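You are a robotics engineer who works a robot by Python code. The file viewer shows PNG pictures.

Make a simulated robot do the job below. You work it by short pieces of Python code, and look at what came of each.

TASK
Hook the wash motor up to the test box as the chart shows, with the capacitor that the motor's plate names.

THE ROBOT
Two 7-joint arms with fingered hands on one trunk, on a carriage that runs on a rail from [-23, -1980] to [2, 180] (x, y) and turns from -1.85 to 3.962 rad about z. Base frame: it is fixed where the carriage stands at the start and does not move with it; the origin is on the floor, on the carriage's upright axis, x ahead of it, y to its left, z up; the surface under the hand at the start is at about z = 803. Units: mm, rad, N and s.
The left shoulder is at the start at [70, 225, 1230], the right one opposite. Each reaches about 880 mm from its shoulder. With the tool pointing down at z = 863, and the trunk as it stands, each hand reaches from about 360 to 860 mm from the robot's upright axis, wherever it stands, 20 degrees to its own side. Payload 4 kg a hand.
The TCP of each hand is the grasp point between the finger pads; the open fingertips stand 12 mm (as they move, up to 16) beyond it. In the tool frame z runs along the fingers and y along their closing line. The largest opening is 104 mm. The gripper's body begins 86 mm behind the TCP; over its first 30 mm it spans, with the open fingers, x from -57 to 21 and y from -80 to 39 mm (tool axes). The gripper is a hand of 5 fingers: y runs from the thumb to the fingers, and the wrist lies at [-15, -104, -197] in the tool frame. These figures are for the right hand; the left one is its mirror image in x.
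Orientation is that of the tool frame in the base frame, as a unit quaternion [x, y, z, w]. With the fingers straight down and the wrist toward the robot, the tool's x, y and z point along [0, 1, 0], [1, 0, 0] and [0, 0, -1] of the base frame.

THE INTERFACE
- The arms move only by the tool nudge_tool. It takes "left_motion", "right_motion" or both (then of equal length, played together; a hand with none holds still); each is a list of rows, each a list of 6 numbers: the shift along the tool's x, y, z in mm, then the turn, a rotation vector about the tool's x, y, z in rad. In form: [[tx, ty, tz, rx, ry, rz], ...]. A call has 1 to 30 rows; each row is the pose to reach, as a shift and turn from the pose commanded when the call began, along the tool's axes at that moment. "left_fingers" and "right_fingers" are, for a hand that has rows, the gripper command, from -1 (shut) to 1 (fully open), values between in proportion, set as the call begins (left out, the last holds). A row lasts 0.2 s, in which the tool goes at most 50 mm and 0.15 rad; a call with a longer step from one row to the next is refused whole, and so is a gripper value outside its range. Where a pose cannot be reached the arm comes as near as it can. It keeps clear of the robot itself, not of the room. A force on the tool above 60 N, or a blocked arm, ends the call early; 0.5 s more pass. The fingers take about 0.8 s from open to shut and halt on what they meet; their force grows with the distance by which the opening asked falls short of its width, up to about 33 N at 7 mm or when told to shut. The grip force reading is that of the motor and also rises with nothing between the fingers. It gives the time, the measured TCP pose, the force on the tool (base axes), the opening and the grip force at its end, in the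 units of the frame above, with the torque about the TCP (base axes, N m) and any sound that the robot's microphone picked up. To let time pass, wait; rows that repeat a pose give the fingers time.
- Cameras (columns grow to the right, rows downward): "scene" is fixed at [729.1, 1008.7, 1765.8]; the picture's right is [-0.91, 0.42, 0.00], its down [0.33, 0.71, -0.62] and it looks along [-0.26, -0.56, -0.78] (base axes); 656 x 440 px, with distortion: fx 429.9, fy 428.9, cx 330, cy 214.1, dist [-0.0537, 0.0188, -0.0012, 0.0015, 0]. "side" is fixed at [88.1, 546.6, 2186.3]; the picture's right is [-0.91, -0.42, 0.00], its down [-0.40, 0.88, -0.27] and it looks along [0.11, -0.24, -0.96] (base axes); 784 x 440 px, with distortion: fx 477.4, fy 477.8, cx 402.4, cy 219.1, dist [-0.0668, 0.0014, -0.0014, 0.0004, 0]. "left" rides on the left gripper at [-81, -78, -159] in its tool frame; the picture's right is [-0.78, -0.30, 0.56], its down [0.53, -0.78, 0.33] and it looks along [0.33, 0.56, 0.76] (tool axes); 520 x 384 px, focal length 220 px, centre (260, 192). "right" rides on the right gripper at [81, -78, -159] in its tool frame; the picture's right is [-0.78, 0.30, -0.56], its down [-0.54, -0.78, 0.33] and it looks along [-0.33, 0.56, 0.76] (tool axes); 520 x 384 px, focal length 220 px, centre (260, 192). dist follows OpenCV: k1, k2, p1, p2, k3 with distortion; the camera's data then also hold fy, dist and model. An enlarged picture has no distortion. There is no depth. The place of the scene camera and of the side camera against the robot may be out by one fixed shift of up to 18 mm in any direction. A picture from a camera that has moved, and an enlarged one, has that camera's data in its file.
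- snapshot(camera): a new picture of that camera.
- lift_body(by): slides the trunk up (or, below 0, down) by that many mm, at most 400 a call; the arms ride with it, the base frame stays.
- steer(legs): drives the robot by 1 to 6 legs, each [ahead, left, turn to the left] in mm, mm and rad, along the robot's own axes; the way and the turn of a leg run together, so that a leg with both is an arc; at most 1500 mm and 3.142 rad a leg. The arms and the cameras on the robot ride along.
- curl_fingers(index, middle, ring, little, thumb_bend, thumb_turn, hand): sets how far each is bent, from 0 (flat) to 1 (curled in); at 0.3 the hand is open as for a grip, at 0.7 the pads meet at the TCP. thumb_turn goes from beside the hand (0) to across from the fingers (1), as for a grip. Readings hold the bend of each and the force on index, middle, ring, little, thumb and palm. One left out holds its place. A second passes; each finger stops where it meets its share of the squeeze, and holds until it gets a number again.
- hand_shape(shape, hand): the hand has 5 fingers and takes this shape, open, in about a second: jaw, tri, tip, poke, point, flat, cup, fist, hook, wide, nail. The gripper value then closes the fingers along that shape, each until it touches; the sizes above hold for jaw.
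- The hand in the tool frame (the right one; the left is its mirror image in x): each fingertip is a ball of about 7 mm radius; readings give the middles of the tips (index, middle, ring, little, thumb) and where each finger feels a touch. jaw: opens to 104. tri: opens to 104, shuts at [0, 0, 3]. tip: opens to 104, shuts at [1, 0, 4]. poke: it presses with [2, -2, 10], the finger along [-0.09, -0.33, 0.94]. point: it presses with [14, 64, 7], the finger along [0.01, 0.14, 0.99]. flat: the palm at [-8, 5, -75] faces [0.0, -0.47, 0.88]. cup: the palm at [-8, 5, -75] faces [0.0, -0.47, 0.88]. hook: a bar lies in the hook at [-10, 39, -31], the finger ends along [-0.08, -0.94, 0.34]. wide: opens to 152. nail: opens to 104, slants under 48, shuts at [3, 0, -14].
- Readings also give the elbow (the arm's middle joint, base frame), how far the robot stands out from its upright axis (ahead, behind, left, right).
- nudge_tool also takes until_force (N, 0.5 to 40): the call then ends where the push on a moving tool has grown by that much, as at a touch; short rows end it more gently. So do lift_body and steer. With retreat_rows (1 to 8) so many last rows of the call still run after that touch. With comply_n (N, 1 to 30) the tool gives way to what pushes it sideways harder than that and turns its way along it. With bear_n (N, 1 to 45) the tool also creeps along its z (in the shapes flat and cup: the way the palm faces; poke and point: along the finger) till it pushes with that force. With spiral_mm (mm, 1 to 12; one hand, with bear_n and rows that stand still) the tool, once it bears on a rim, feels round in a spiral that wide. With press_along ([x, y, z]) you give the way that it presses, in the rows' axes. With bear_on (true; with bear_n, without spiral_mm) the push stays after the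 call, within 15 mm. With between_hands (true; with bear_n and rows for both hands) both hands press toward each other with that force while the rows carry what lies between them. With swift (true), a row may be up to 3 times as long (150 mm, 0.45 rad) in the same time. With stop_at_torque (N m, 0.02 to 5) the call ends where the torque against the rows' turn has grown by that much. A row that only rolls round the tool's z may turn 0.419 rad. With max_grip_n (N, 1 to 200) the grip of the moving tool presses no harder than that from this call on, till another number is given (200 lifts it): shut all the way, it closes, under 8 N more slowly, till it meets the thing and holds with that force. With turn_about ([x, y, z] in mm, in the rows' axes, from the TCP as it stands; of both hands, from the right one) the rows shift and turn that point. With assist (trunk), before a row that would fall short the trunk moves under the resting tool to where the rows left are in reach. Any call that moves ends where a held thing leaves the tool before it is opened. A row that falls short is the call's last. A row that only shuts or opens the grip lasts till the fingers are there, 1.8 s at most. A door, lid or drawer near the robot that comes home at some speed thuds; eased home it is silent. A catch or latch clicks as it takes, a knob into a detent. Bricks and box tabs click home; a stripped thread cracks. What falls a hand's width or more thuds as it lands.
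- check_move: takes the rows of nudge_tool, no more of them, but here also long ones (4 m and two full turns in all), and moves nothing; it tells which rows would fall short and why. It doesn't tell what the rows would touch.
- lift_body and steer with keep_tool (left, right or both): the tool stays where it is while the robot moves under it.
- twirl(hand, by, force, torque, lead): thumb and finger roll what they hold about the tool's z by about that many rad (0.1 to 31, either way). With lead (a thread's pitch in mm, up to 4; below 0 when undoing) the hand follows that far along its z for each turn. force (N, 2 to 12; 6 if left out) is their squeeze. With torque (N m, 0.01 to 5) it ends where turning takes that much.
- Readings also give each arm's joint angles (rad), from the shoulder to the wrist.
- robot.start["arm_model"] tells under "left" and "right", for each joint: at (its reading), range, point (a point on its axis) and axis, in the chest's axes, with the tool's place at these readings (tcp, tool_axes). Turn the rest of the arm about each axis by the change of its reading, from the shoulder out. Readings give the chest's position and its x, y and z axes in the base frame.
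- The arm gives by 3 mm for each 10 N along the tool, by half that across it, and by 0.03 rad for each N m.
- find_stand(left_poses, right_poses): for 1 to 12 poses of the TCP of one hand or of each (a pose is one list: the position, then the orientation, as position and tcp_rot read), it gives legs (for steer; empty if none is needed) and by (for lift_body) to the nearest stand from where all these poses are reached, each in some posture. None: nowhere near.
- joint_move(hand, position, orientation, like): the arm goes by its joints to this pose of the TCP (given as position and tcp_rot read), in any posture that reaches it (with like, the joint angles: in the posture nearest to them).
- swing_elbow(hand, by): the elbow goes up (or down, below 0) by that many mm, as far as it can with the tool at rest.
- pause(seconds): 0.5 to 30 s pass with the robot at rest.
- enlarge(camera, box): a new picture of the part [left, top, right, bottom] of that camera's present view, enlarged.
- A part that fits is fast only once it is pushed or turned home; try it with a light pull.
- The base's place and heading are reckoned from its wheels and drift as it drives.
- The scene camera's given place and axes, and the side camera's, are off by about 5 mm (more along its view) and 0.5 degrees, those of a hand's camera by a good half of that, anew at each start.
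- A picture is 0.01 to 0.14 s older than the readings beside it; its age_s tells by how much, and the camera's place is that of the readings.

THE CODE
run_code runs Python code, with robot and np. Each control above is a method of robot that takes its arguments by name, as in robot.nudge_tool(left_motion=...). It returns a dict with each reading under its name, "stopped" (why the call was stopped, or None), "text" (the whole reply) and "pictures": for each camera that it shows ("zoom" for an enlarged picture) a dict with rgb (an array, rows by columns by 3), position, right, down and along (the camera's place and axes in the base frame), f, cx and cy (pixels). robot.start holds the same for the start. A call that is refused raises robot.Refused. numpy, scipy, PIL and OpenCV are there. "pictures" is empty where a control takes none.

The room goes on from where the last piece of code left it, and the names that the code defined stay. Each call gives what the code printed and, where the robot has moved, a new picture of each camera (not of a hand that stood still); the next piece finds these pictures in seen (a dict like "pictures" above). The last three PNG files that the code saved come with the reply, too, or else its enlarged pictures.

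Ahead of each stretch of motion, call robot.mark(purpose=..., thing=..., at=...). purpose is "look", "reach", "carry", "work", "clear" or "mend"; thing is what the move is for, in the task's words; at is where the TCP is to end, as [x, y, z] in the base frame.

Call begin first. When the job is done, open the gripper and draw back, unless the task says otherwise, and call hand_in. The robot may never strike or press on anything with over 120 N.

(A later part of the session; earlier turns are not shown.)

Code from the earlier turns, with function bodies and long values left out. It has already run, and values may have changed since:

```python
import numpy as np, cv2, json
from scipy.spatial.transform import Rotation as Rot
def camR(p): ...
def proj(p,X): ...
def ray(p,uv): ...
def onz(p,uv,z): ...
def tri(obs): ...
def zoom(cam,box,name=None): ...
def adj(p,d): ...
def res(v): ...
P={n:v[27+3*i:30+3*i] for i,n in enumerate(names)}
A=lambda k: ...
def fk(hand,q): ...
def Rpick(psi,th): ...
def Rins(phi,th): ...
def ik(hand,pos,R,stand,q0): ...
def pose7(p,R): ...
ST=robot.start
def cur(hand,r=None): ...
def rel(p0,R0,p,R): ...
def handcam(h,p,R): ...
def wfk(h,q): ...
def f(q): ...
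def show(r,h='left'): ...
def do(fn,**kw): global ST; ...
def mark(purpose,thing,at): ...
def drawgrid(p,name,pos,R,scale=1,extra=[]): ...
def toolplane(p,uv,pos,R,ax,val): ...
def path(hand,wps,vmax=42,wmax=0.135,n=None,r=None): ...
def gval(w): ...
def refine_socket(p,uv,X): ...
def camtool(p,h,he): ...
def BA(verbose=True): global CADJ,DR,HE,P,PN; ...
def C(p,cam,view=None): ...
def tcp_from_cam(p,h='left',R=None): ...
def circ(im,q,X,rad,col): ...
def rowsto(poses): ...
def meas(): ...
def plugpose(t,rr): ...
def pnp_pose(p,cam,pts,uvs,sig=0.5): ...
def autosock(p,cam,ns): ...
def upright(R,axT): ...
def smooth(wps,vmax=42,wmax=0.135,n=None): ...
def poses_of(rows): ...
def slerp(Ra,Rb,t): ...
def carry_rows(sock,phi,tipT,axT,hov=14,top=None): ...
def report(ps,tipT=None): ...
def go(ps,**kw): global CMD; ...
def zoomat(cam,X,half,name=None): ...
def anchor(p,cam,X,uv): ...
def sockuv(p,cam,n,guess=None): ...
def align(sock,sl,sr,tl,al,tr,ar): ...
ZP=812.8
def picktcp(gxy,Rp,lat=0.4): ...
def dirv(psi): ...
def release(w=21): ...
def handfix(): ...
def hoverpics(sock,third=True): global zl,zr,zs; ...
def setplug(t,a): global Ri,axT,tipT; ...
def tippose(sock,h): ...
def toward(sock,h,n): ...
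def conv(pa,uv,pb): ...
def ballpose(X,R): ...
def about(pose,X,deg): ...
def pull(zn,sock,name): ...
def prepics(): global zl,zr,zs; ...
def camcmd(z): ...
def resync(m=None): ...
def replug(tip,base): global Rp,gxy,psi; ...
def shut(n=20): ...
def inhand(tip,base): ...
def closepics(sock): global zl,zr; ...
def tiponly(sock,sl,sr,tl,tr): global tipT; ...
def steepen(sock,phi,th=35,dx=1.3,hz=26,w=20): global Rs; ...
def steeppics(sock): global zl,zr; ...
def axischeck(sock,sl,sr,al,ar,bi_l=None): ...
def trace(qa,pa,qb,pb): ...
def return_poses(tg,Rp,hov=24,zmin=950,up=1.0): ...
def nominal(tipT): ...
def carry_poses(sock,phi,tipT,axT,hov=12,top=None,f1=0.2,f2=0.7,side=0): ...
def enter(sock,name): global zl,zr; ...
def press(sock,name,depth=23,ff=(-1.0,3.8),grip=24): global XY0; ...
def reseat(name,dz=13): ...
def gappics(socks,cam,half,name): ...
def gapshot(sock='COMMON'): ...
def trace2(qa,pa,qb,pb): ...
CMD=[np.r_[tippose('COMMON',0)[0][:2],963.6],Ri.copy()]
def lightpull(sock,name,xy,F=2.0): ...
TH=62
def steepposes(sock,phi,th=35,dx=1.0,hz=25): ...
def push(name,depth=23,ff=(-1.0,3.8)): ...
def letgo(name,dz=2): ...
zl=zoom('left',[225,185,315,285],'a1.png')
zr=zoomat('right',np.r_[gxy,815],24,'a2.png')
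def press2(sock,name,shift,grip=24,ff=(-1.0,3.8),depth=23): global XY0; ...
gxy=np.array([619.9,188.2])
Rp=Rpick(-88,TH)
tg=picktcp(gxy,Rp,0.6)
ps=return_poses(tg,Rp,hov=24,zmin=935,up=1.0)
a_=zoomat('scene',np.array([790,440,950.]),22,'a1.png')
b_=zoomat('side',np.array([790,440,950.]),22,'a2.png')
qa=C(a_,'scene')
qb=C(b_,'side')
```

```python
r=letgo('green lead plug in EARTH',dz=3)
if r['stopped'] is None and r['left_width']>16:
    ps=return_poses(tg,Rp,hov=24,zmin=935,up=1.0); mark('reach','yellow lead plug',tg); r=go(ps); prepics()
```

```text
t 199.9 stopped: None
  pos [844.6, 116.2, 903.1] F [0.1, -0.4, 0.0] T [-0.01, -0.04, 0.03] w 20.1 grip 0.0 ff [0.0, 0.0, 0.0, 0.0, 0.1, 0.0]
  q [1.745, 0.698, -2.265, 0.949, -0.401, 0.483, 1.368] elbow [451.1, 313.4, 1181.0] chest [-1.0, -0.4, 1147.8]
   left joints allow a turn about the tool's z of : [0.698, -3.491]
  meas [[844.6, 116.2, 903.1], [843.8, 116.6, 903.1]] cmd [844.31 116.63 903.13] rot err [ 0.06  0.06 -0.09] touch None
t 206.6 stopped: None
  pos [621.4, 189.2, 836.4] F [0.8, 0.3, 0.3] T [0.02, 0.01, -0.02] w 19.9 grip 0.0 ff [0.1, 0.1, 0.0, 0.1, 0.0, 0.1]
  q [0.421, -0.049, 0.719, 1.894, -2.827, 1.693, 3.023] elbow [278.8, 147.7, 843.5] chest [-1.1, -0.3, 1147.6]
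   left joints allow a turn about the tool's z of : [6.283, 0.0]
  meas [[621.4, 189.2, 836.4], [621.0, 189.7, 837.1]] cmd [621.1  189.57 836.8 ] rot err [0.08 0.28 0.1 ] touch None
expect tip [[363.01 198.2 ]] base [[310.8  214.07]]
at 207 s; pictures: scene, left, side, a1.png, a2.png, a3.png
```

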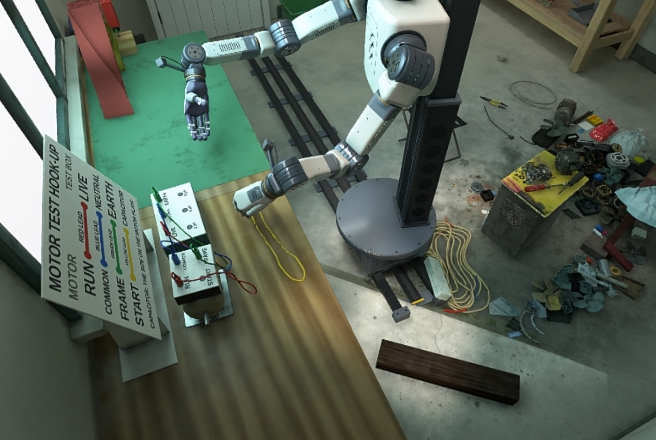

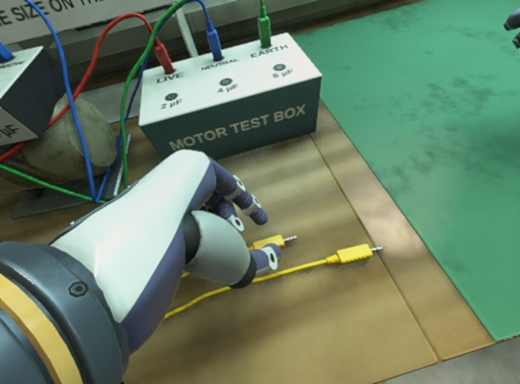

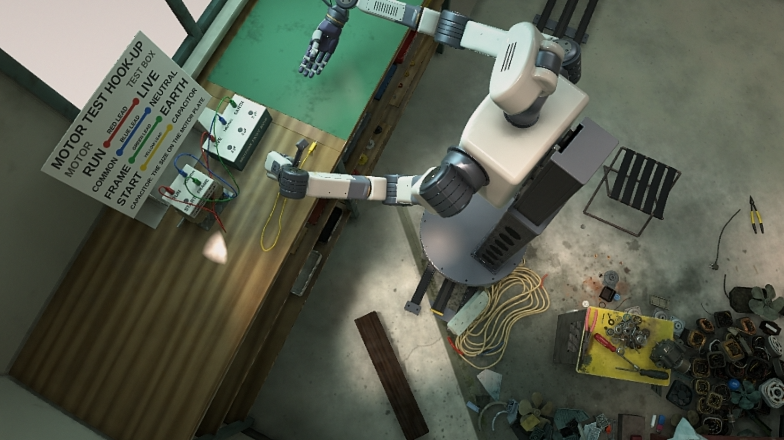

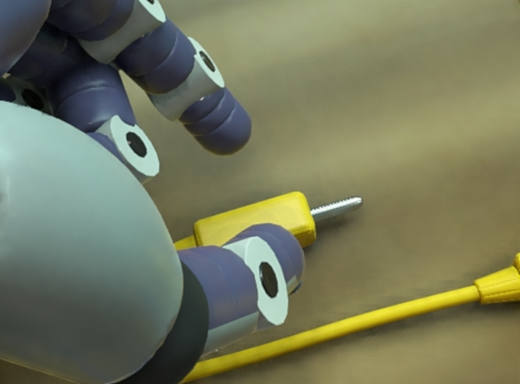

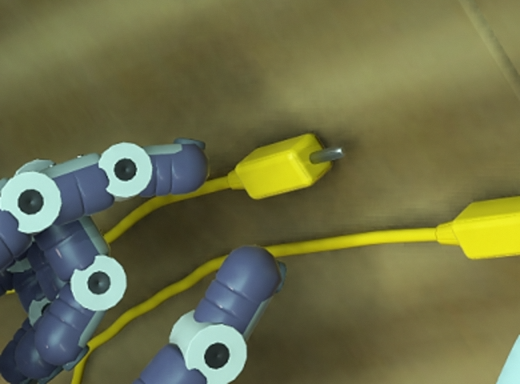

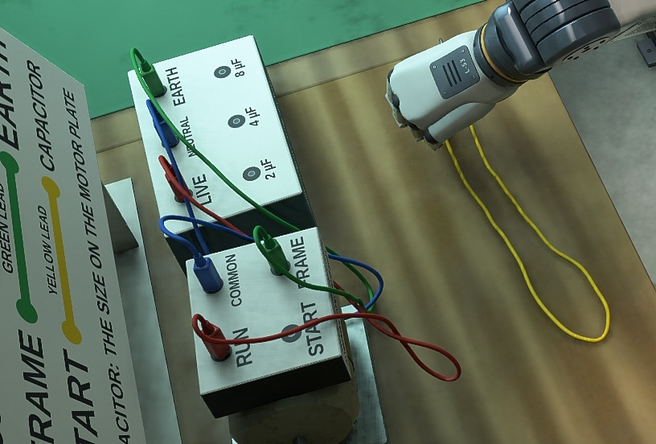

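```python
resync(); g2=replug((362,201),(312,214.5))
ql=camcmd(zl); qr=C(zr,'right')
for nm,ul,ur in [('DIP',(207,62),(125,169)),('PIP',(148,5),(30,202)),('thumb IP',(267,279),(217,356)),('midDIP',(135,144),(99,283))]:
    X,e=tri([(ql,ul),(qr,ur)]); print(nm,CMD[1].T@(X-CMD[0]),e)
tg=picktcp(g2*0.65+gxy*0.35,Rp,0.6)
dn=[(tg+[0,0,h],Rp) for h in [12,0]]
tipT=np.array([-23.9,-1.2,18.6]); axT=np.array([-0.885,-0.06,0.455]); axT/=np.linalg.norm(axT)
for ph in (0,5,13):
    save=[CMD[0].copy(),CMD[1].copy()]; CMD=[tg.copy(),Rp.copy()]
    ps=carry_poses('START',ph,tipT,axT,hov=12,top=1010,f1=0.1,f2=0.6); CMD=save
    print(ph,len(ps),robot.check_move(left_motion=rowsto((dn+ps)[:30]))['text'])
```

```text
resync [-0.33 -0.62 -0.59]
seen grip [618.83 188.28] planned [619.9 188.2] pin heading -92.16430031369798 -90.3 len 13.220590685008125
DIP [-7.81 26.95 -8.45] [0.8670330283488766, 0.867033028348825]
PIP [-10.01  33.25 -32.  ] [2.131712534148468, 2.131712534148192]
thumb IP [ -8.22 -27.62 -16.11] [0.7605502780172171, 0.7605502780171526]
midDIP [  2.78   4.65 -30.64] [0.6669989349057656, 0.6669989349059123]
0 23 every row is in reach
left fingertips at the last pose, as now bent (base frame): [[790.0, 433.0, 978.0], [749.0, 454.0, 1007.0], [748.0, 458.0, 1026.0], [748.0, 460.0, 1038.0], [789.0, 466.0, 976.0]]
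5 23 every row is in reach
left fingertips at the last pose, as now bent (base frame): [[792.0, 432.0, 978.0], [748.0, 450.0, 1007.0], [748.0, 455.0, 1026.0], [747.0, 456.0, 1038.0], [788.0, 466.0, 976.0]]
13 23 every row is in reach
left fingertips at the last pose, as now bent (base frame): [[794.0, 432.0, 978.0], [748.0, 444.0, 1007.0], [747.0, 448.0, 1026.0], [747.0, 450.0, 1038.0], [785.0, 465.0, 976.0]]
at 207 s; pictures: scene, side
```

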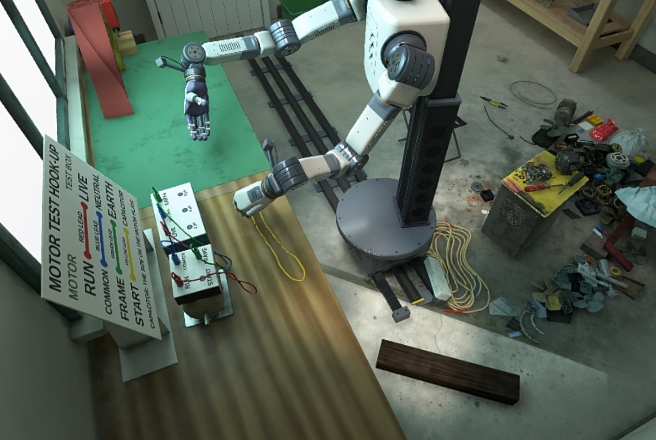

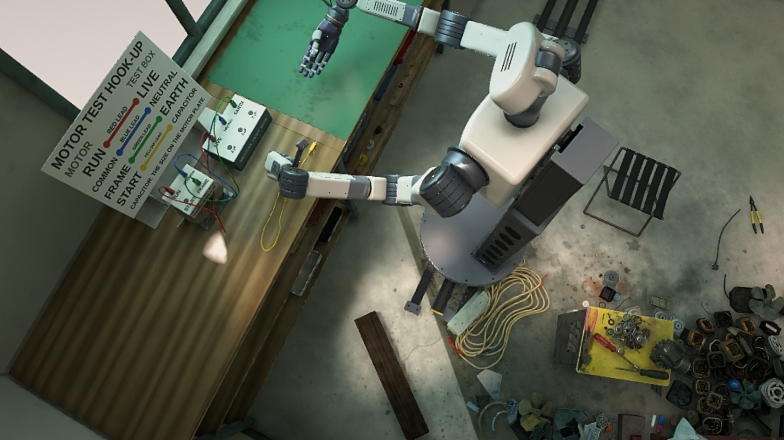

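```python
AM=robot.start['arm_model']['left']
def fk(q,st=None):
    pts=np.array(AM['point'],float); ax=np.array(AM['axis'],float); T=np.eye(4); J=[]
    for i in range(7):
        J.append((T[:3,:3]@pts[i]+T[:3,3],T[:3,:3]@ax[i]))
        Rm=Rot.from_rotvec(ax[i]/np.linalg.norm(ax[i])*(q[i]-AM['at'][i])).as_matrix(); A=np.eye(4); A[:3,:3]=Rm; A[:3,3]=pts[i]-Rm@pts[i]; T=T@A
    return T[:3,:3]@np.array(AM['tcp'])+T[:3,3],T[:3,:3]@np.array(AM['tool_axes']).T,J
print([k for k in ST if 'chest' in k], {k:ST[k] for k in ST if 'chest' in k})
for ph,ph2 in ((8,8),(13,13),(13,20)):
    save=[CMD[0].copy(),CMD[1].copy()]; CMD=[tg.copy(),Rp.copy()]
    ps=carry_poses('START',ph,tipT,axT,hov=12,top=1010,f1=0.1,f2=0.6); CMD=save
    e=(ps[-1][0]-[0,0,25],ps[-1][1]); Rs_=Rins(ph2,35); Xs=P['START']+[1,0,25]
    seq=dn[1:]+ps+[e,ballpose(Xs,slerp(e[1],Rs_,0.5)),ballpose(Xs,Rs_),ballpose(Xs-[0,0,23],Rs_)]
    print(ph,len(seq),robot.check_move(left_motion=rowsto(seq))['text'])
```

```text
['chest position', 'chest axes'] {'chest position': [-1.1, -0.3, 1147.6], 'chest axes': [[0.9561, -0.2931, 0.0], [0.2931, 0.9561, 0.0], [0.0, 0.0, 1.0]]}
8 28 every row is in reach
left fingertips at the last pose, as now bent (base frame): [[796.0, 432.0, 938.0], [771.0, 448.0, 985.0], [779.0, 453.0, 1002.0], [784.0, 454.0, 1013.0], [791.0, 465.0, 939.0]]
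13 28 every row is in reach
left fingertips at the last pose, as now bent (base frame): [[797.0, 432.0, 938.0], [771.0, 447.0, 985.0], [779.0, 451.0, 1002.0], [784.0, 454.0, 1013.0], [789.0, 465.0, 939.0]]
13 28 every row is in reach
left fingertips at the last pose, as now bent (base frame): [[799.0, 433.0, 938.0], [771.0, 444.0, 985.0], [778.0, 450.0, 1002.0], [783.0, 452.0, 1013.0], [787.0, 465.0, 939.0]]
at 207 s; pictures: scene, side
```

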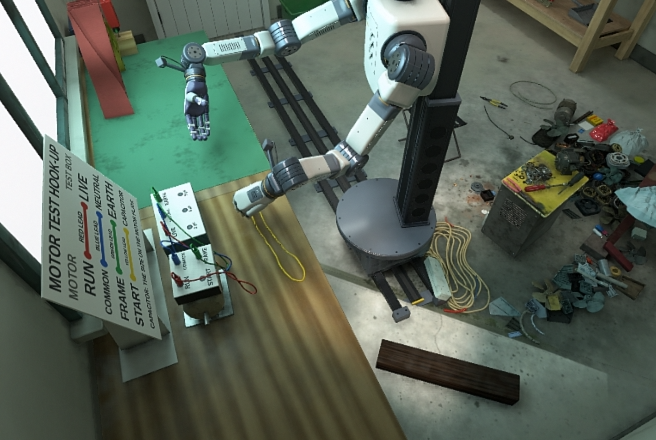

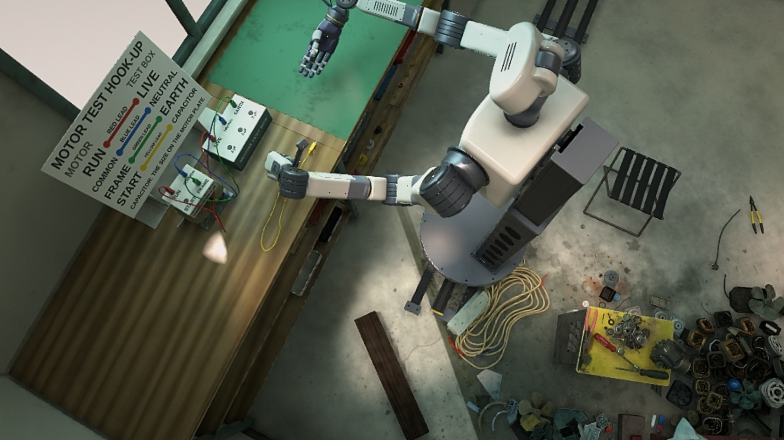

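```python
gxy=(g2*0.65+gxy*0.35); psi=-91; tg=picktcp(gxy,Rp,0.6); print(tg)
mark('reach','yellow lead plug',tg)
r=go([(tg+[0,0,h],Rp) for h in [17,9,3.5,1,0]],until_force=6)
if r['stopped'] is None and np.linalg.norm(meas().mean(0)-tg)<2.5:
    r=shut(15)
zl=zoom('left',[225,185,315,285],'a1.png'); zr=zoomat('right',np.r_[gxy,815],24,'a2.png')
```

```text
[620.41 189.63 812.8 ]
t 208.1 stopped: None
  pos [622.8, 190.3, 812.9] F [-0.1, -0.1, 0.7] T [-0.01, -0.01, 0.04] w 19.9 grip 0.0 ff [0.0, 0.0, 0.1, 0.0, 0.0, 0.1]
  q [0.379, -0.052, 0.717, 1.859, -2.803, 1.627, 3.005] elbow [264.0, 150.9, 836.2] chest [0.2, 0.6, 1147.0]
   left joints allow a turn about the tool's z of : [6.283, 0.0]
Traceback (most recent call last):
  File "code148", line 3, in <module>
    r=go([(tg+[0,0,h],Rp) for h in [17,9,3.5,1,0]],until_force=6)
  File "code28", line 6, in go
    print('  meas',meas().round(1).tolist(),'cmd',CMD[0],'rot err',np.degrees(Rot.from_matrix(cur('left')[1]@CMD[1].T).as_rotvec()),'touch',r.get('left_touch'))
                   ~~~~^^
  File "code24", line 6, in meas
    p,R=cur('left'); pf,Rf,_=fk('left',ST['left_joint angles']); Rc=np.array(ST['chest axes']).T
                             ~~^^^^^^^^^^^^^^^^^^^^^^^^^^^^^^^^
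  File "code147", line 6, in fk
    Rm=Rot.from_rotvec(ax[i]/np.linalg.norm(ax[i])*(q[i]-AM['at'][i])).as_matrix(); A=np.eye(4); A[:3,:3]=Rm; A[:3,3]=pts[i]-Rm@pts[i]; T=T@A
                                                    ~~~~^~~~~~~~~~~~
TypeError: unsupported operand type(s) for -: 'str' and 'float'
at 208 s; pictures: scene, left, side
```

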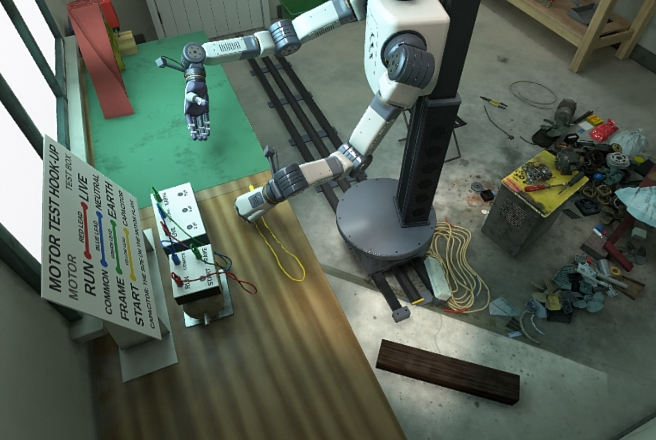

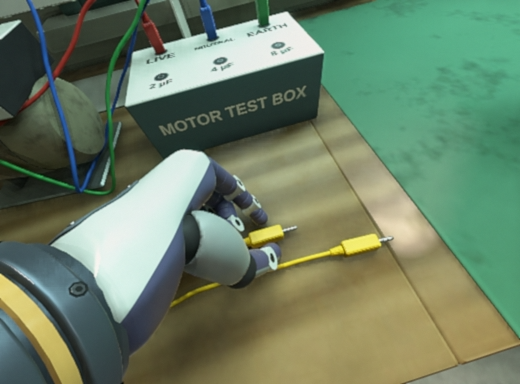

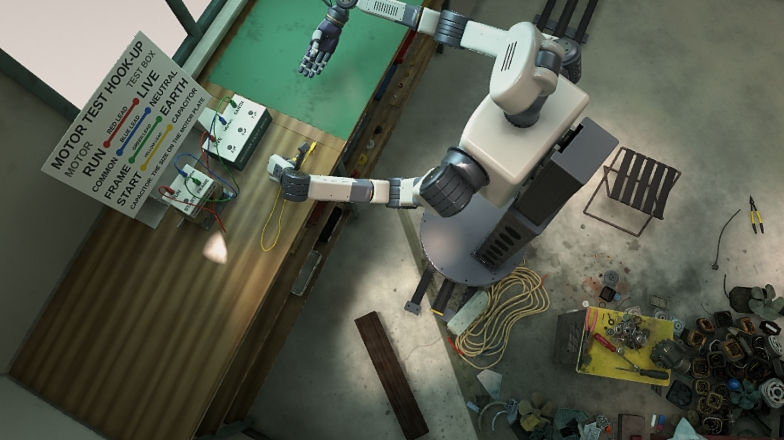

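```python
import linecache
AM=robot.start['arm_model']
def fk(hand,q):
    m=AM[hand]; R=np.eye(3); t=np.zeros(3); pts=[]
    for i in range(7):
        a=np.array(m['axis'][i]);a=a/np.linalg.norm(a); c=np.array(m['point'][i])
        pts.append(R@c+t)
        Ri=Rot.from_rotvec(a*(q[i]-m['at'][i])).as_matrix()
        t=t+R@(c-Ri@c); R=R@Ri
    return R@np.array(m['tcp'])+t, R@np.array(m['tool_axes']).T, pts
print(meas(),CMD[0])
zl=zoom('left',[225,185,315,285],'a1.png'); zr=zoomat('right',np.r_[gxy,815],24,'a2.png')
```

```text
[[622.8  190.3  812.9 ]
 [622.29 190.17 812.69]] [620.41 189.63 812.8 ]
at 208 s; pictures: a1.png, a2.png
```

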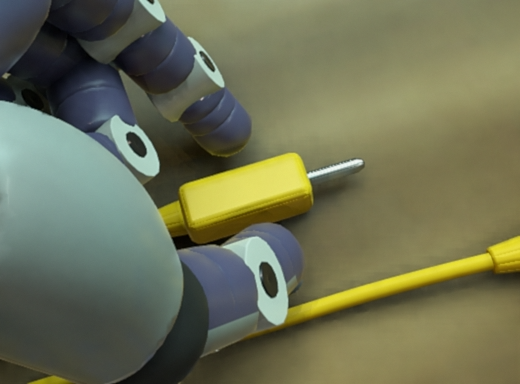

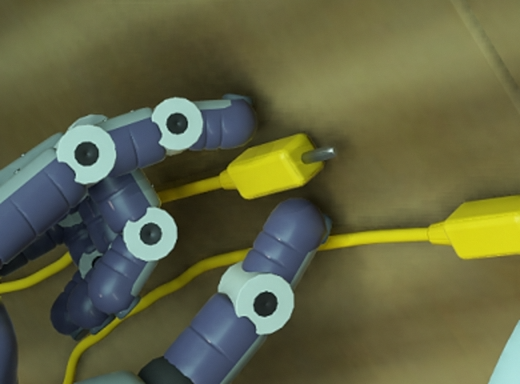

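```python
r=shut(15)
zl=zoom('left',[225,185,315,285],'a1.png'); zr=zoomat('right',np.r_[gxy,815],24,'a2.png')
```

```text
t 209.5 stopped: None
  pos [622.8, 190.3, 813.0] F [0.1, -0.5, 1.1] T [0.04, 0.0, -0.01] w 7.4 grip 14.7 ff [10.3, 0.0, 0.0, 0.1, 10.5, 0.0]
  q [0.379, -0.052, 0.717, 1.861, -2.805, 1.627, 3.005] elbow [264.0, 150.9, 836.2] chest [0.1, 0.7, 1147.0]
   left joints allow a turn about the tool's z of : [6.283, 0.0]
  meas [[622.8, 190.3, 813.0], [622.2, 190.8, 813.1]] cmd [620.41 189.63 812.8 ] rot err [0.08 0.28 0.1 ] touch [[-7.7, 3.7, 2.7], None, None, None, [0.4, -6.9, 2.3]]
[[-11.8, 5.3, 4.0], [7.9, -4.0, -53.3], [24.7, -7.4, -59.8], [35.9, -7.8, -65.8], [3.9, -8.7, 0.5]] [0.7, 0.96, 0.98, 0.99, 0.66, 1.0]
at 210 s; pictures: scene, left, side, a1.png, a2.png
```

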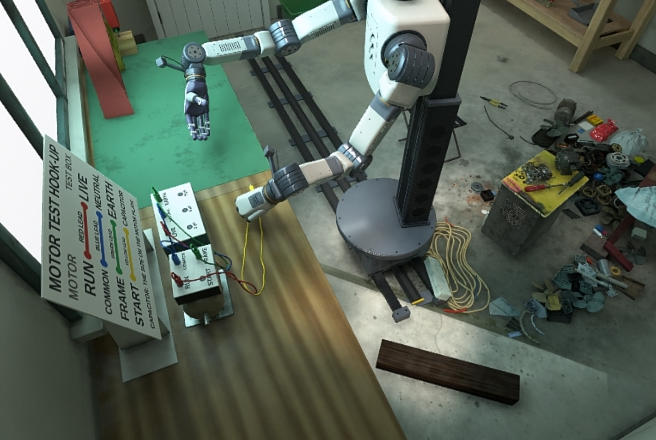

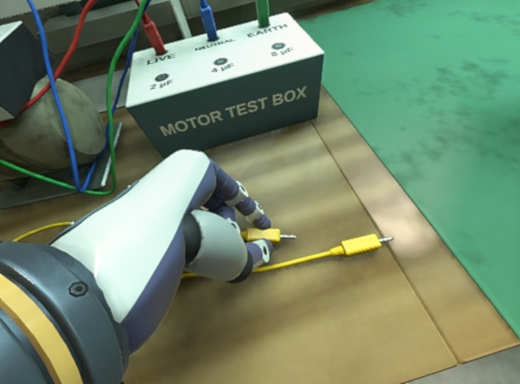

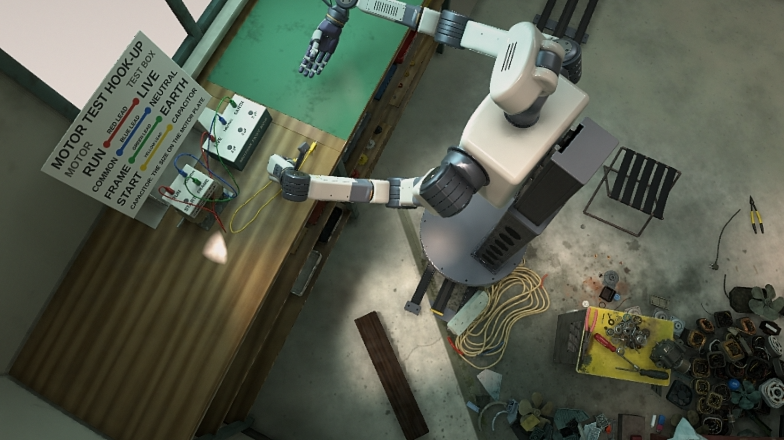

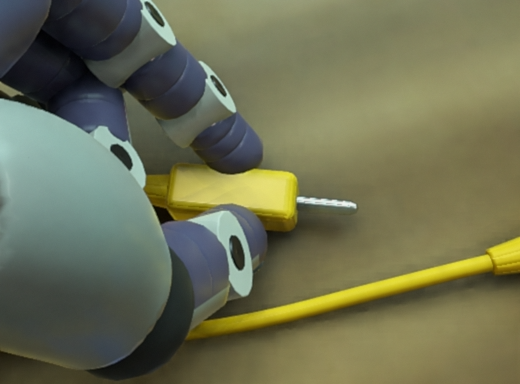

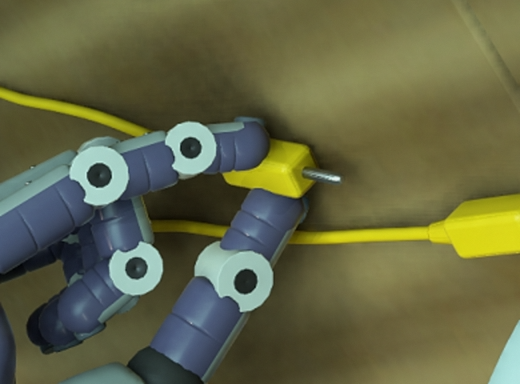

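```python
mark('mend','yellow lead plug, skewed pinch',CMD[0])
r=go([(CMD[0],CMD[1])]*2,left_fingers=gval(22)); print(r['left_fingertips'])
zl=zoom('left',[225,185,315,285],'a1.png'); zr=zoomat('right',np.r_[gxy,815],24,'a2.png'); zs=zoomat('scene',np.array([700,330,830.]),70,'a3.png')
```

```text
t 211.5 stopped: None
  pos [622.8, 190.3, 812.9] F [-0.4, 0.8, -0.5] T [0.02, -0.01, -0.01] w 24.7 grip 0.0 ff [0.0, 0.1, 0.1, 0.0, 0.0, 0.0]
  q [0.379, -0.052, 0.717, 1.861, -2.805, 1.628, 3.005] elbow [264.0, 150.9, 836.2] chest [0.1, 0.7, 1147.0]
   left joints allow a turn about the tool's z of : [6.283, 0.0]
  meas [[622.8, 190.3, 812.9], [622.0, 190.8, 813.0]] cmd [620.41 189.63 812.8 ] rot err [0.08 0.28 0.1 ] touch None
[[0.4, 17.5, 3.9], [8.6, -4.3, -49.2], [24.4, -6.4, -55.4], [36.4, -8.1, -61.6], [0.4, -19.4, 2.8]]
at 211 s; pictures: scene, left, side, a1.png, a2.png, a3.png
```

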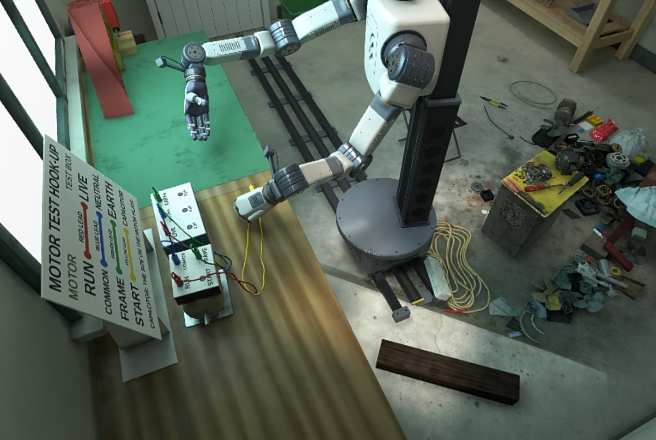

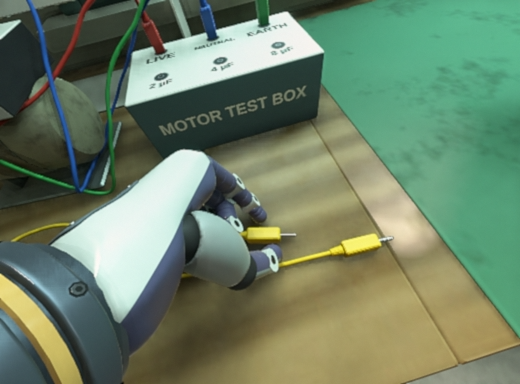

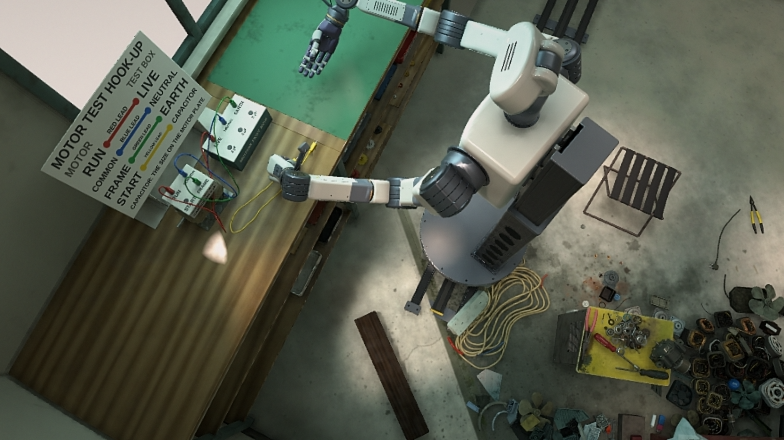

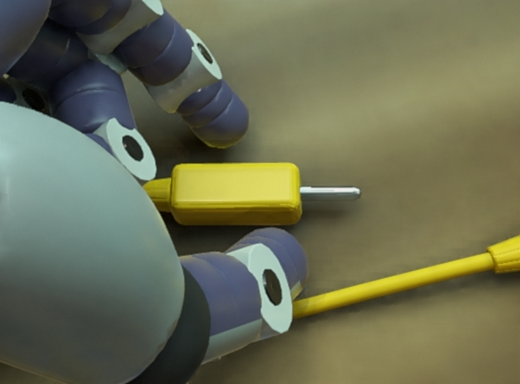

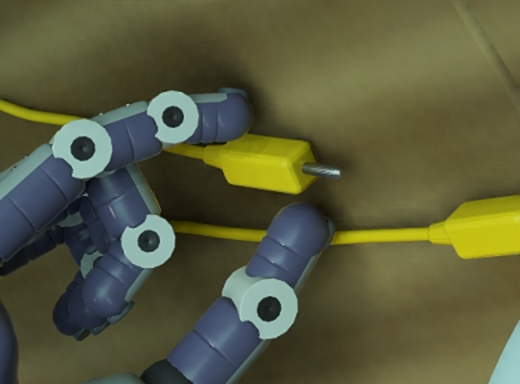

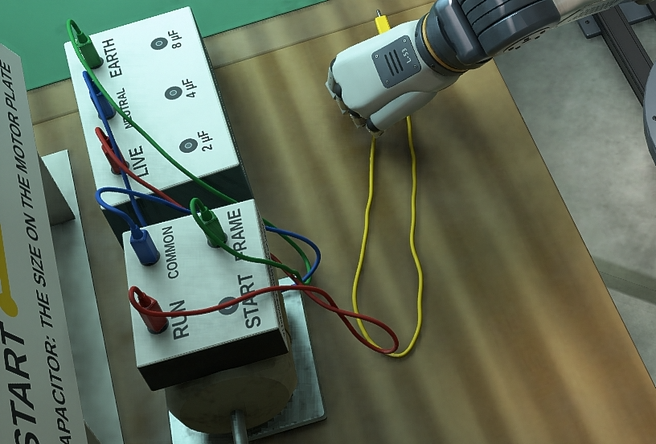

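```python
q=camcmd(zl); t=onz(q,(360.5,193),807); b=onz(q,(150,194.5),807); print(t,b,np.linalg.norm(t-b)); g2,hd=plugpose(t,b); print(g2,hd, CMD[0],meas())
for uv in [(490,263),(400,283),(295,310)]: print('strand L',onz(q,uv,803))
qr=C(zr,'right')
print('tip R',onz(qr,(340,174),807),'rear R',onz(qr,(205,154),807))
for uv in [(430,234),(330,237),(260,236),(180,227)]: print('strand R',onz(qr,uv,803))
for h_ in (hd,hd+4):
    Rp2=Rpick(h_,TH); tg2=picktcp(g2,Rp2,0.6); print(tg2,'thumb',tg2+Rp2@[0.4,-19.4,2.8],'index',tg2+Rp2@[0.4,17.5,3.9])
    seq=[(CMD[0]+(tg2-CMD[0])*s_,slerp(CMD[1],Rp2,s_)) for s_ in (0.25,0.6,0.87,1)]
    save=[CMD[0].copy(),CMD[1].copy()]; CMD=[tg2.copy(),Rp2.copy()]
    ps=carry_poses('START',10,tipT,axT,hov=12,top=1010,f1=0.1,f2=0.6); CMD=save
    print(len(ps),robot.check_move(left_motion=rowsto((seq[1::2]+ps)[:30]))['text'])
```

```text
[611.95 162.87 807.  ] [626.9  209.39 807.  ] 48.86812920045
[620.98 190.95] -107.82054013825304 [620.41 189.63 812.8 ] [[622.8  190.3  812.9 ]
 [621.97 190.76 813.03]]
strand L [589.6  141.44 803.  ]
strand L [591.33 161.42 803.  ]
strand L [592.6  185.02 803.  ]
tip R [614.52 161.85 807.  ] rear R [631.49 213.42 807.  ]
strand R [589.84 147.48 803.  ]
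strand R [595.47 188.16 803.  ]
strand R [600.81 218.94 803.  ]
strand R [610.07 255.08 803.  ]
[622.57 191.83 812.8 ] thumb [603.81 196.86 810.14] index [638.78 185.07 809.17]
21 every row is in reach
left fingertips at the last pose, as now bent (base frame): [[794.0, 430.0, 978.0], [747.0, 446.0, 1009.0], [748.0, 451.0, 1026.0], [747.0, 452.0, 1039.0], [786.0, 467.0, 976.0]]
[622.51 191.94 812.8 ] thumb [603.44 195.64 810.14] index [639.15 186.33 809.17]
22 every row is in reach
left fingertips at the last pose, as now bent (base frame): [[794.0, 430.0, 978.0], [747.0, 446.0, 1009.0], [748.0, 451.0, 1026.0], [747.0, 452.0, 1039.0], [786.0, 467.0, 976.0]]
at 211 s; pictures: scene, side
```

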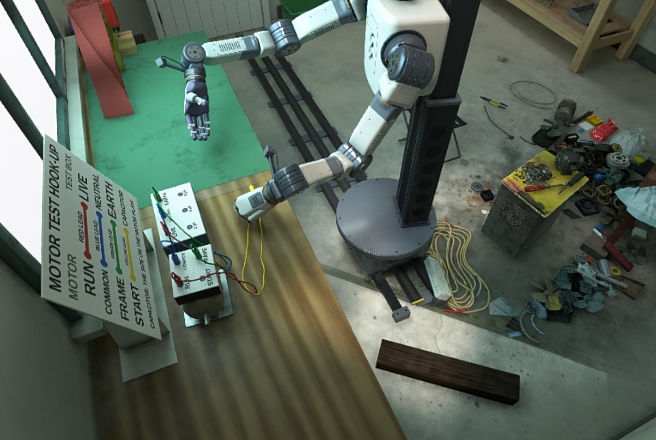

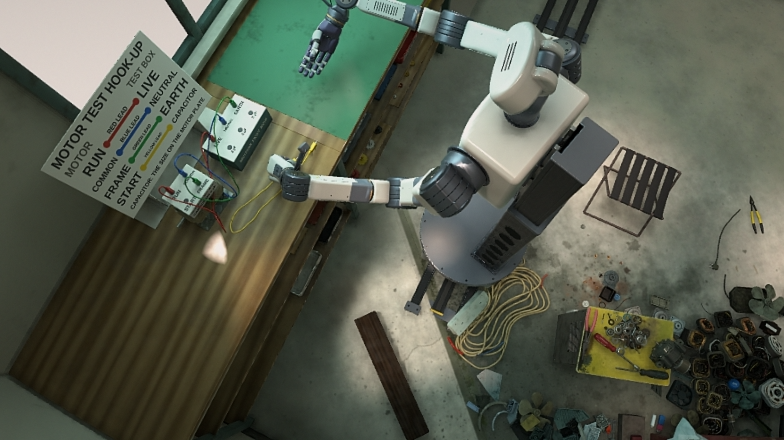

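```python
psi=hd; Rp=Rpick(hd,TH); gxy=g2+dirv(hd)[:2]*0.5; tg=picktcp(gxy,Rp,0.3); tg[2]=ZP+0.4
mark('mend','yellow lead plug',tg)
seq=[(CMD[0]+(tg-CMD[0])*s_+[0,0,h],slerp(CMD[1],Rp,s_)) for s_,h in ((0.2,2.5),(0.55,3),(0.85,2),(1,0.6),(1,0))]
r=go(seq); print(r['left_fingertips'])
zl=zoom('left',[225,185,315,285],'a1.png'); zr=zoomat('right',np.r_[gxy,815],24,'a2.png')
q=camcmd(zl); t0=np.r_[gxy,807]+dirv(psi)*29; print('expect tip',proj(q,t0),'base',proj(q,t0-dirv(psi)*14))
```

```text
t 212.9 stopped: None
  pos [622.2, 192.3, 814.2] F [1.2, -0.6, 0.5] T [-0.01, 0.02, 0.02] w 24.4 grip 0.0 ff [0.0, 0.1, 0.1, 0.0, 0.1, 0.0]
  q [0.349, 0.213, 0.567, 1.672, -2.44, 1.679, 2.916] elbow [278.8, 234.5, 845.4] chest [0.0, 0.9, 1146.9]
   left joints allow a turn about the tool's z of : [2.094, -0.175]
  meas [[622.2, 192.3, 814.2], [622.6, 192.5, 813.2]] cmd [622.13 191.45 813.2 ] rot err [0.02 0.09 0.03] touch None
[[0.4, 17.5, 3.9], [8.8, -3.8, -46.8], [24.4, -6.4, -55.4], [36.4, -8.1, -61.6], [0.4, -19.4, 2.8]]
expect tip [[359.37 159.31]] base [[302.95 178.84]]
at 213 s; pictures: scene, left, side, a1.png, a2.png
```

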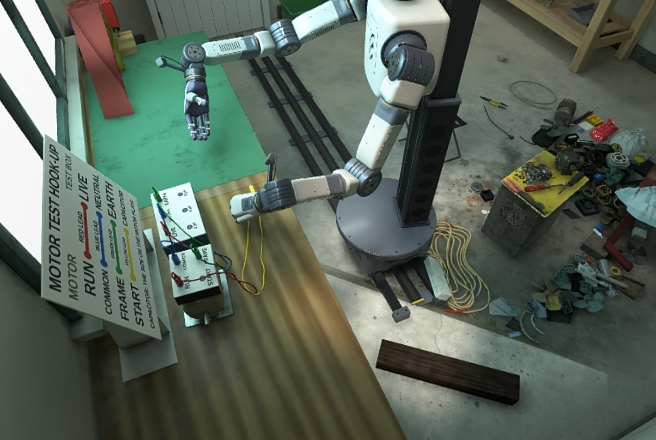

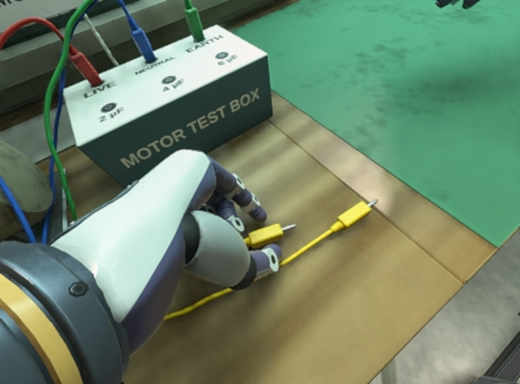

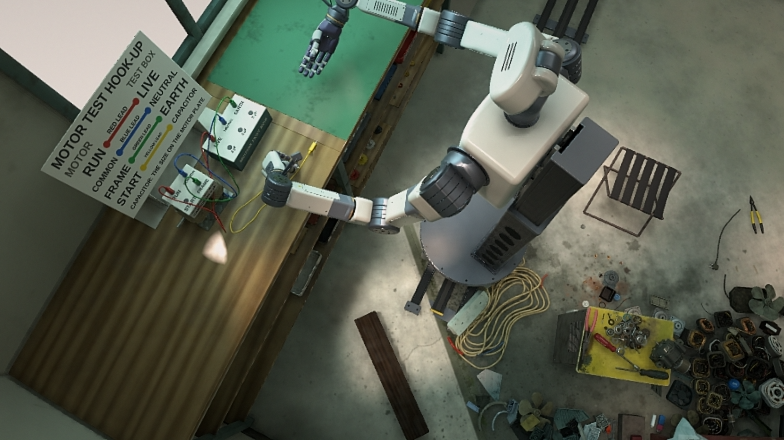

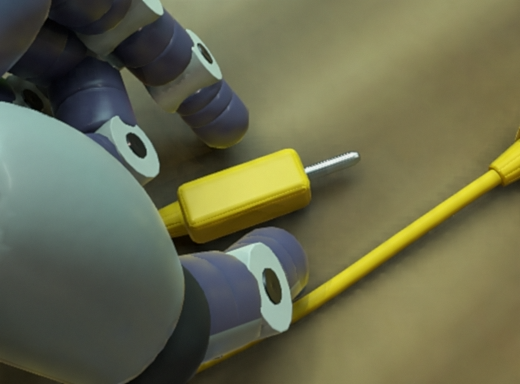

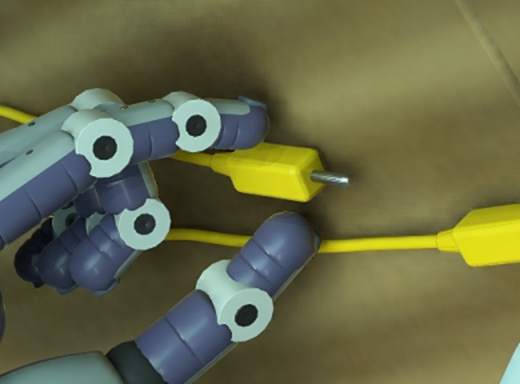

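```python
r=shut(7); f=np.array(r['left_fingertips'])
if abs(f[0][0]-f[4][0])<4 and f[0][1]-f[4][1]>18:
    r=shut(15)
zl=zoom('left',[225,185,315,285],'a1.png'); zr=zoomat('right',np.r_[gxy,815],24,'a2.png')
```

```text
t 214.5 stopped: None
  pos [622.4, 192.2, 814.3] F [0.1, -0.6, 0.2] T [-0.01, 0.01, 0.03] w 10.6 grip 6.3 ff [6.0, 0.0, 0.0, 0.0, 5.9, 0.0]
  q [0.349, 0.211, 0.569, 1.672, -2.442, 1.677, 2.916] elbow [278.8, 234.5, 845.4] chest [0.1, 0.7, 1146.9]
   left joints allow a turn about the tool's z of : [2.094, -0.175]
  meas [[622.4, 192.2, 814.3], [623.0, 192.4, 812.9]] cmd [622.13 191.45 813.2 ] rot err [-0.18 -0.02  0.14] touch [[-0.6, 4.7, 3.7], None, None, None, [0.3, -7.0, 3.5]]
[[-1.7, 9.7, 3.3], [9.4, -4.6, -52.2], [25.4, -6.9, -61.4], [36.2, -7.7, -66.6], [-0.3, -11.9, 2.8]] [0.68, 0.96, 0.99, 0.99, 0.66, 1.0]
t 215.2 stopped: None
  pos [622.4, 192.1, 814.4] F [0.5, -0.7, 1.7] T [-0.01, 0.03, -0.01] w 8.1 grip 14.7 ff [13.2, 0.0, 0.0, 0.0, 13.0, 0.0]
  q [0.351, 0.211, 0.569, 1.672, -2.44, 1.677, 2.916] elbow [278.8, 234.5, 845.4] chest [0.1, 0.7, 1146.9]
   left joints allow a turn about the tool's z of : [2.094, -0.175]
  meas [[622.4, 192.1, 814.4], [623.6, 191.9, 814.1]] cmd [622.13 191.45 813.2 ] rot err [-0.09 -0.13  0.09] touch [[-4.9, 6.2, 3.7], None, None, None, [1.5, -4.3, 3.1]]
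[[-6.5, 8.8, 3.5], [8.8, -2.5, -58.0], [24.7, -5.2, -64.9], [36.3, -5.8, -69.9], [4.1, -9.1, 1.7]] [0.68, 1.0, 1.0, 1.0, 0.67, 1.0]
at 216 s; pictures: scene, left, side, a1.png, a2.png
```

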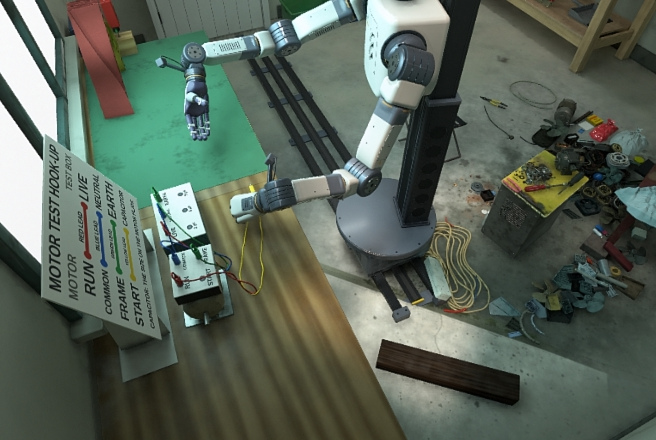

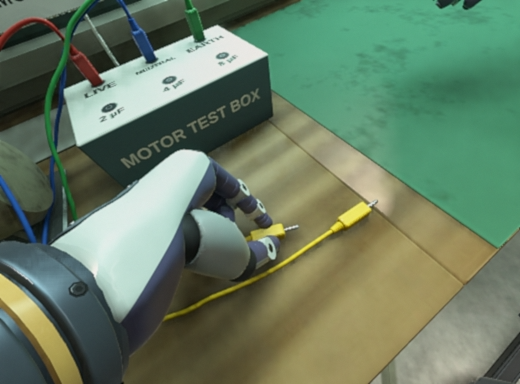

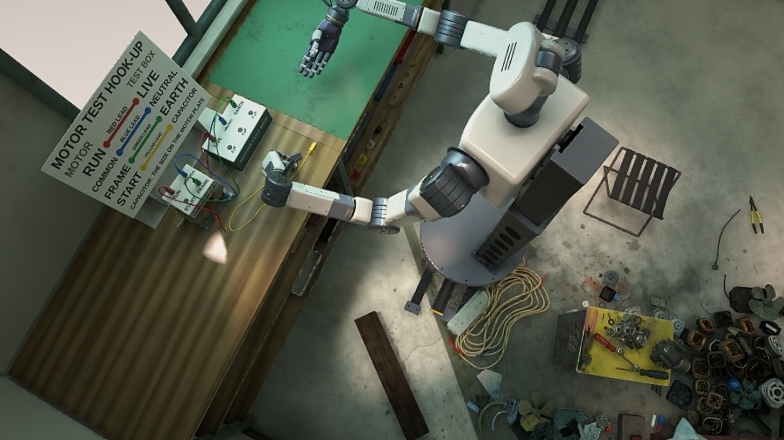

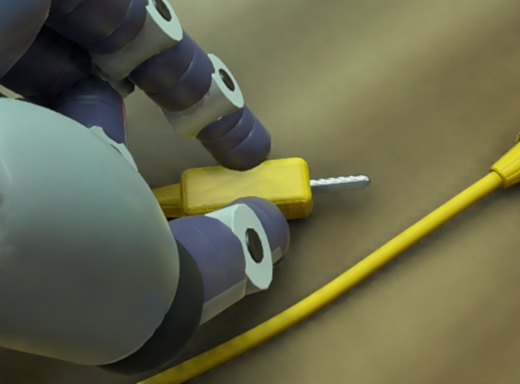

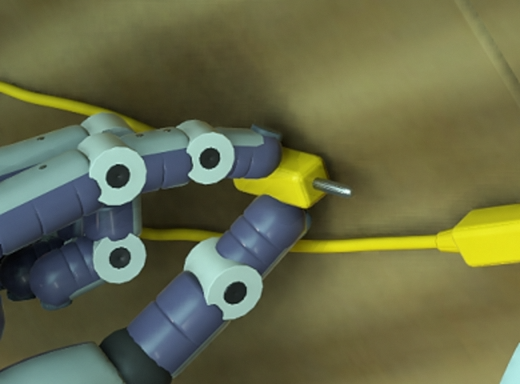

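```python
r=shut(10)
zl=zoom('left',[225,185,315,285],'a1.png'); zr=zoomat('right',np.r_[gxy,815],24,'a2.png')
```

```text
t 216.6 stopped: None
  pos [622.4, 192.2, 814.3] F [0.3, -0.9, -0.4] T [-0.01, -0.02, 0.01] w 7.7 grip 10.7 ff [10.6, 0.0, 0.0, 0.0, 10.6, 0.0]
  q [0.349, 0.211, 0.569, 1.672, -2.442, 1.677, 2.916] elbow [278.8, 234.5, 845.4] chest [0.2, 0.7, 1146.9]
   left joints allow a turn about the tool's z of : [2.094, -0.175]
  meas [[622.4, 192.2, 814.3], [623.1, 192.4, 812.9]] cmd [622.13 191.45 813.2 ] rot err [-0.18 -0.02  0.14] touch [[-1.5, 5.7, 4.1], None, None, None, [-2.8, -6.3, 2.3]]
[[-0.9, 9.6, 3.5], [7.0, -1.3, -57.1], [24.6, -3.9, -65.1], [37.4, -5.0, -69.9], [-3.0, -10.6, 3.2]] [0.67, 1.0, 1.0, 1.0, 0.66, 1.0]
at 217 s; pictures: scene, side, a1.png, a2.png
```

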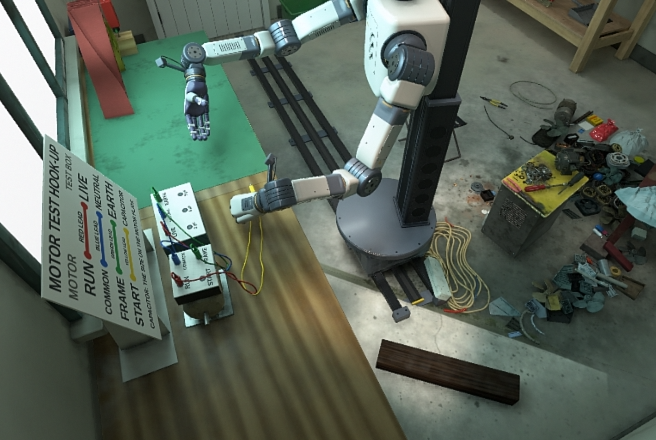

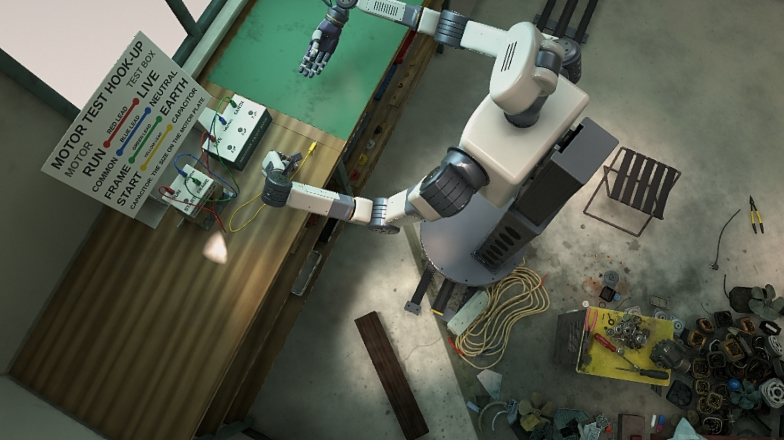

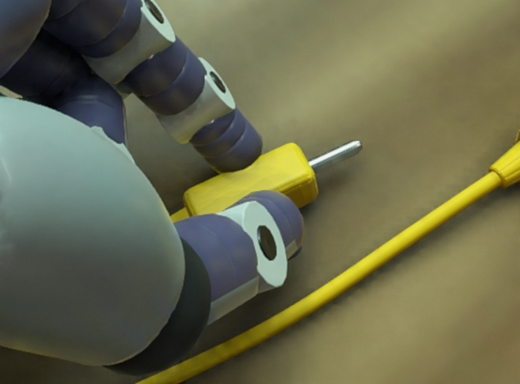

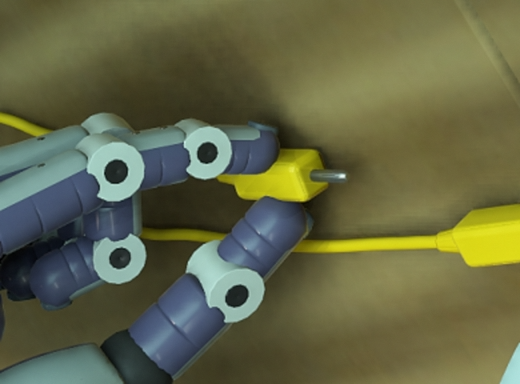

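```python
r=do(robot.pause,seconds=0.6); print(r['left_fingertips'],r.get('left_touch'))
zl=zoom('left',[225,185,315,285],'a1.png'); zr=zoomat('right',np.r_[gxy,815],24,'a2.png')
```

```text
t 217.7 stopped: None
  pos [622.4, 192.2, 814.4] F [0.8, -0.7, 0.4] T [0.0, -0.04, 0.0] w 8.0 grip 10.2 ff [8.7, 0.0, 0.1, 0.0, 8.7, 0.0]
  q [0.351, 0.211, 0.569, 1.672, -2.442, 1.677, 2.916] elbow [278.8, 234.5, 845.4] chest [0.1, 0.7, 1146.9]
[[-0.9, 9.6, 3.5], [7.0, -1.3, -57.1], [24.6, -3.9, -65.1], [37.4, -5.0, -69.9], [-2.1, -12.5, 3.5]] [[-0.2, 5.8, 3.7], None, None, None, [-1.5, -6.3, 3.2]]
at 218 s; pictures: scene, side, a1.png, a2.png
```

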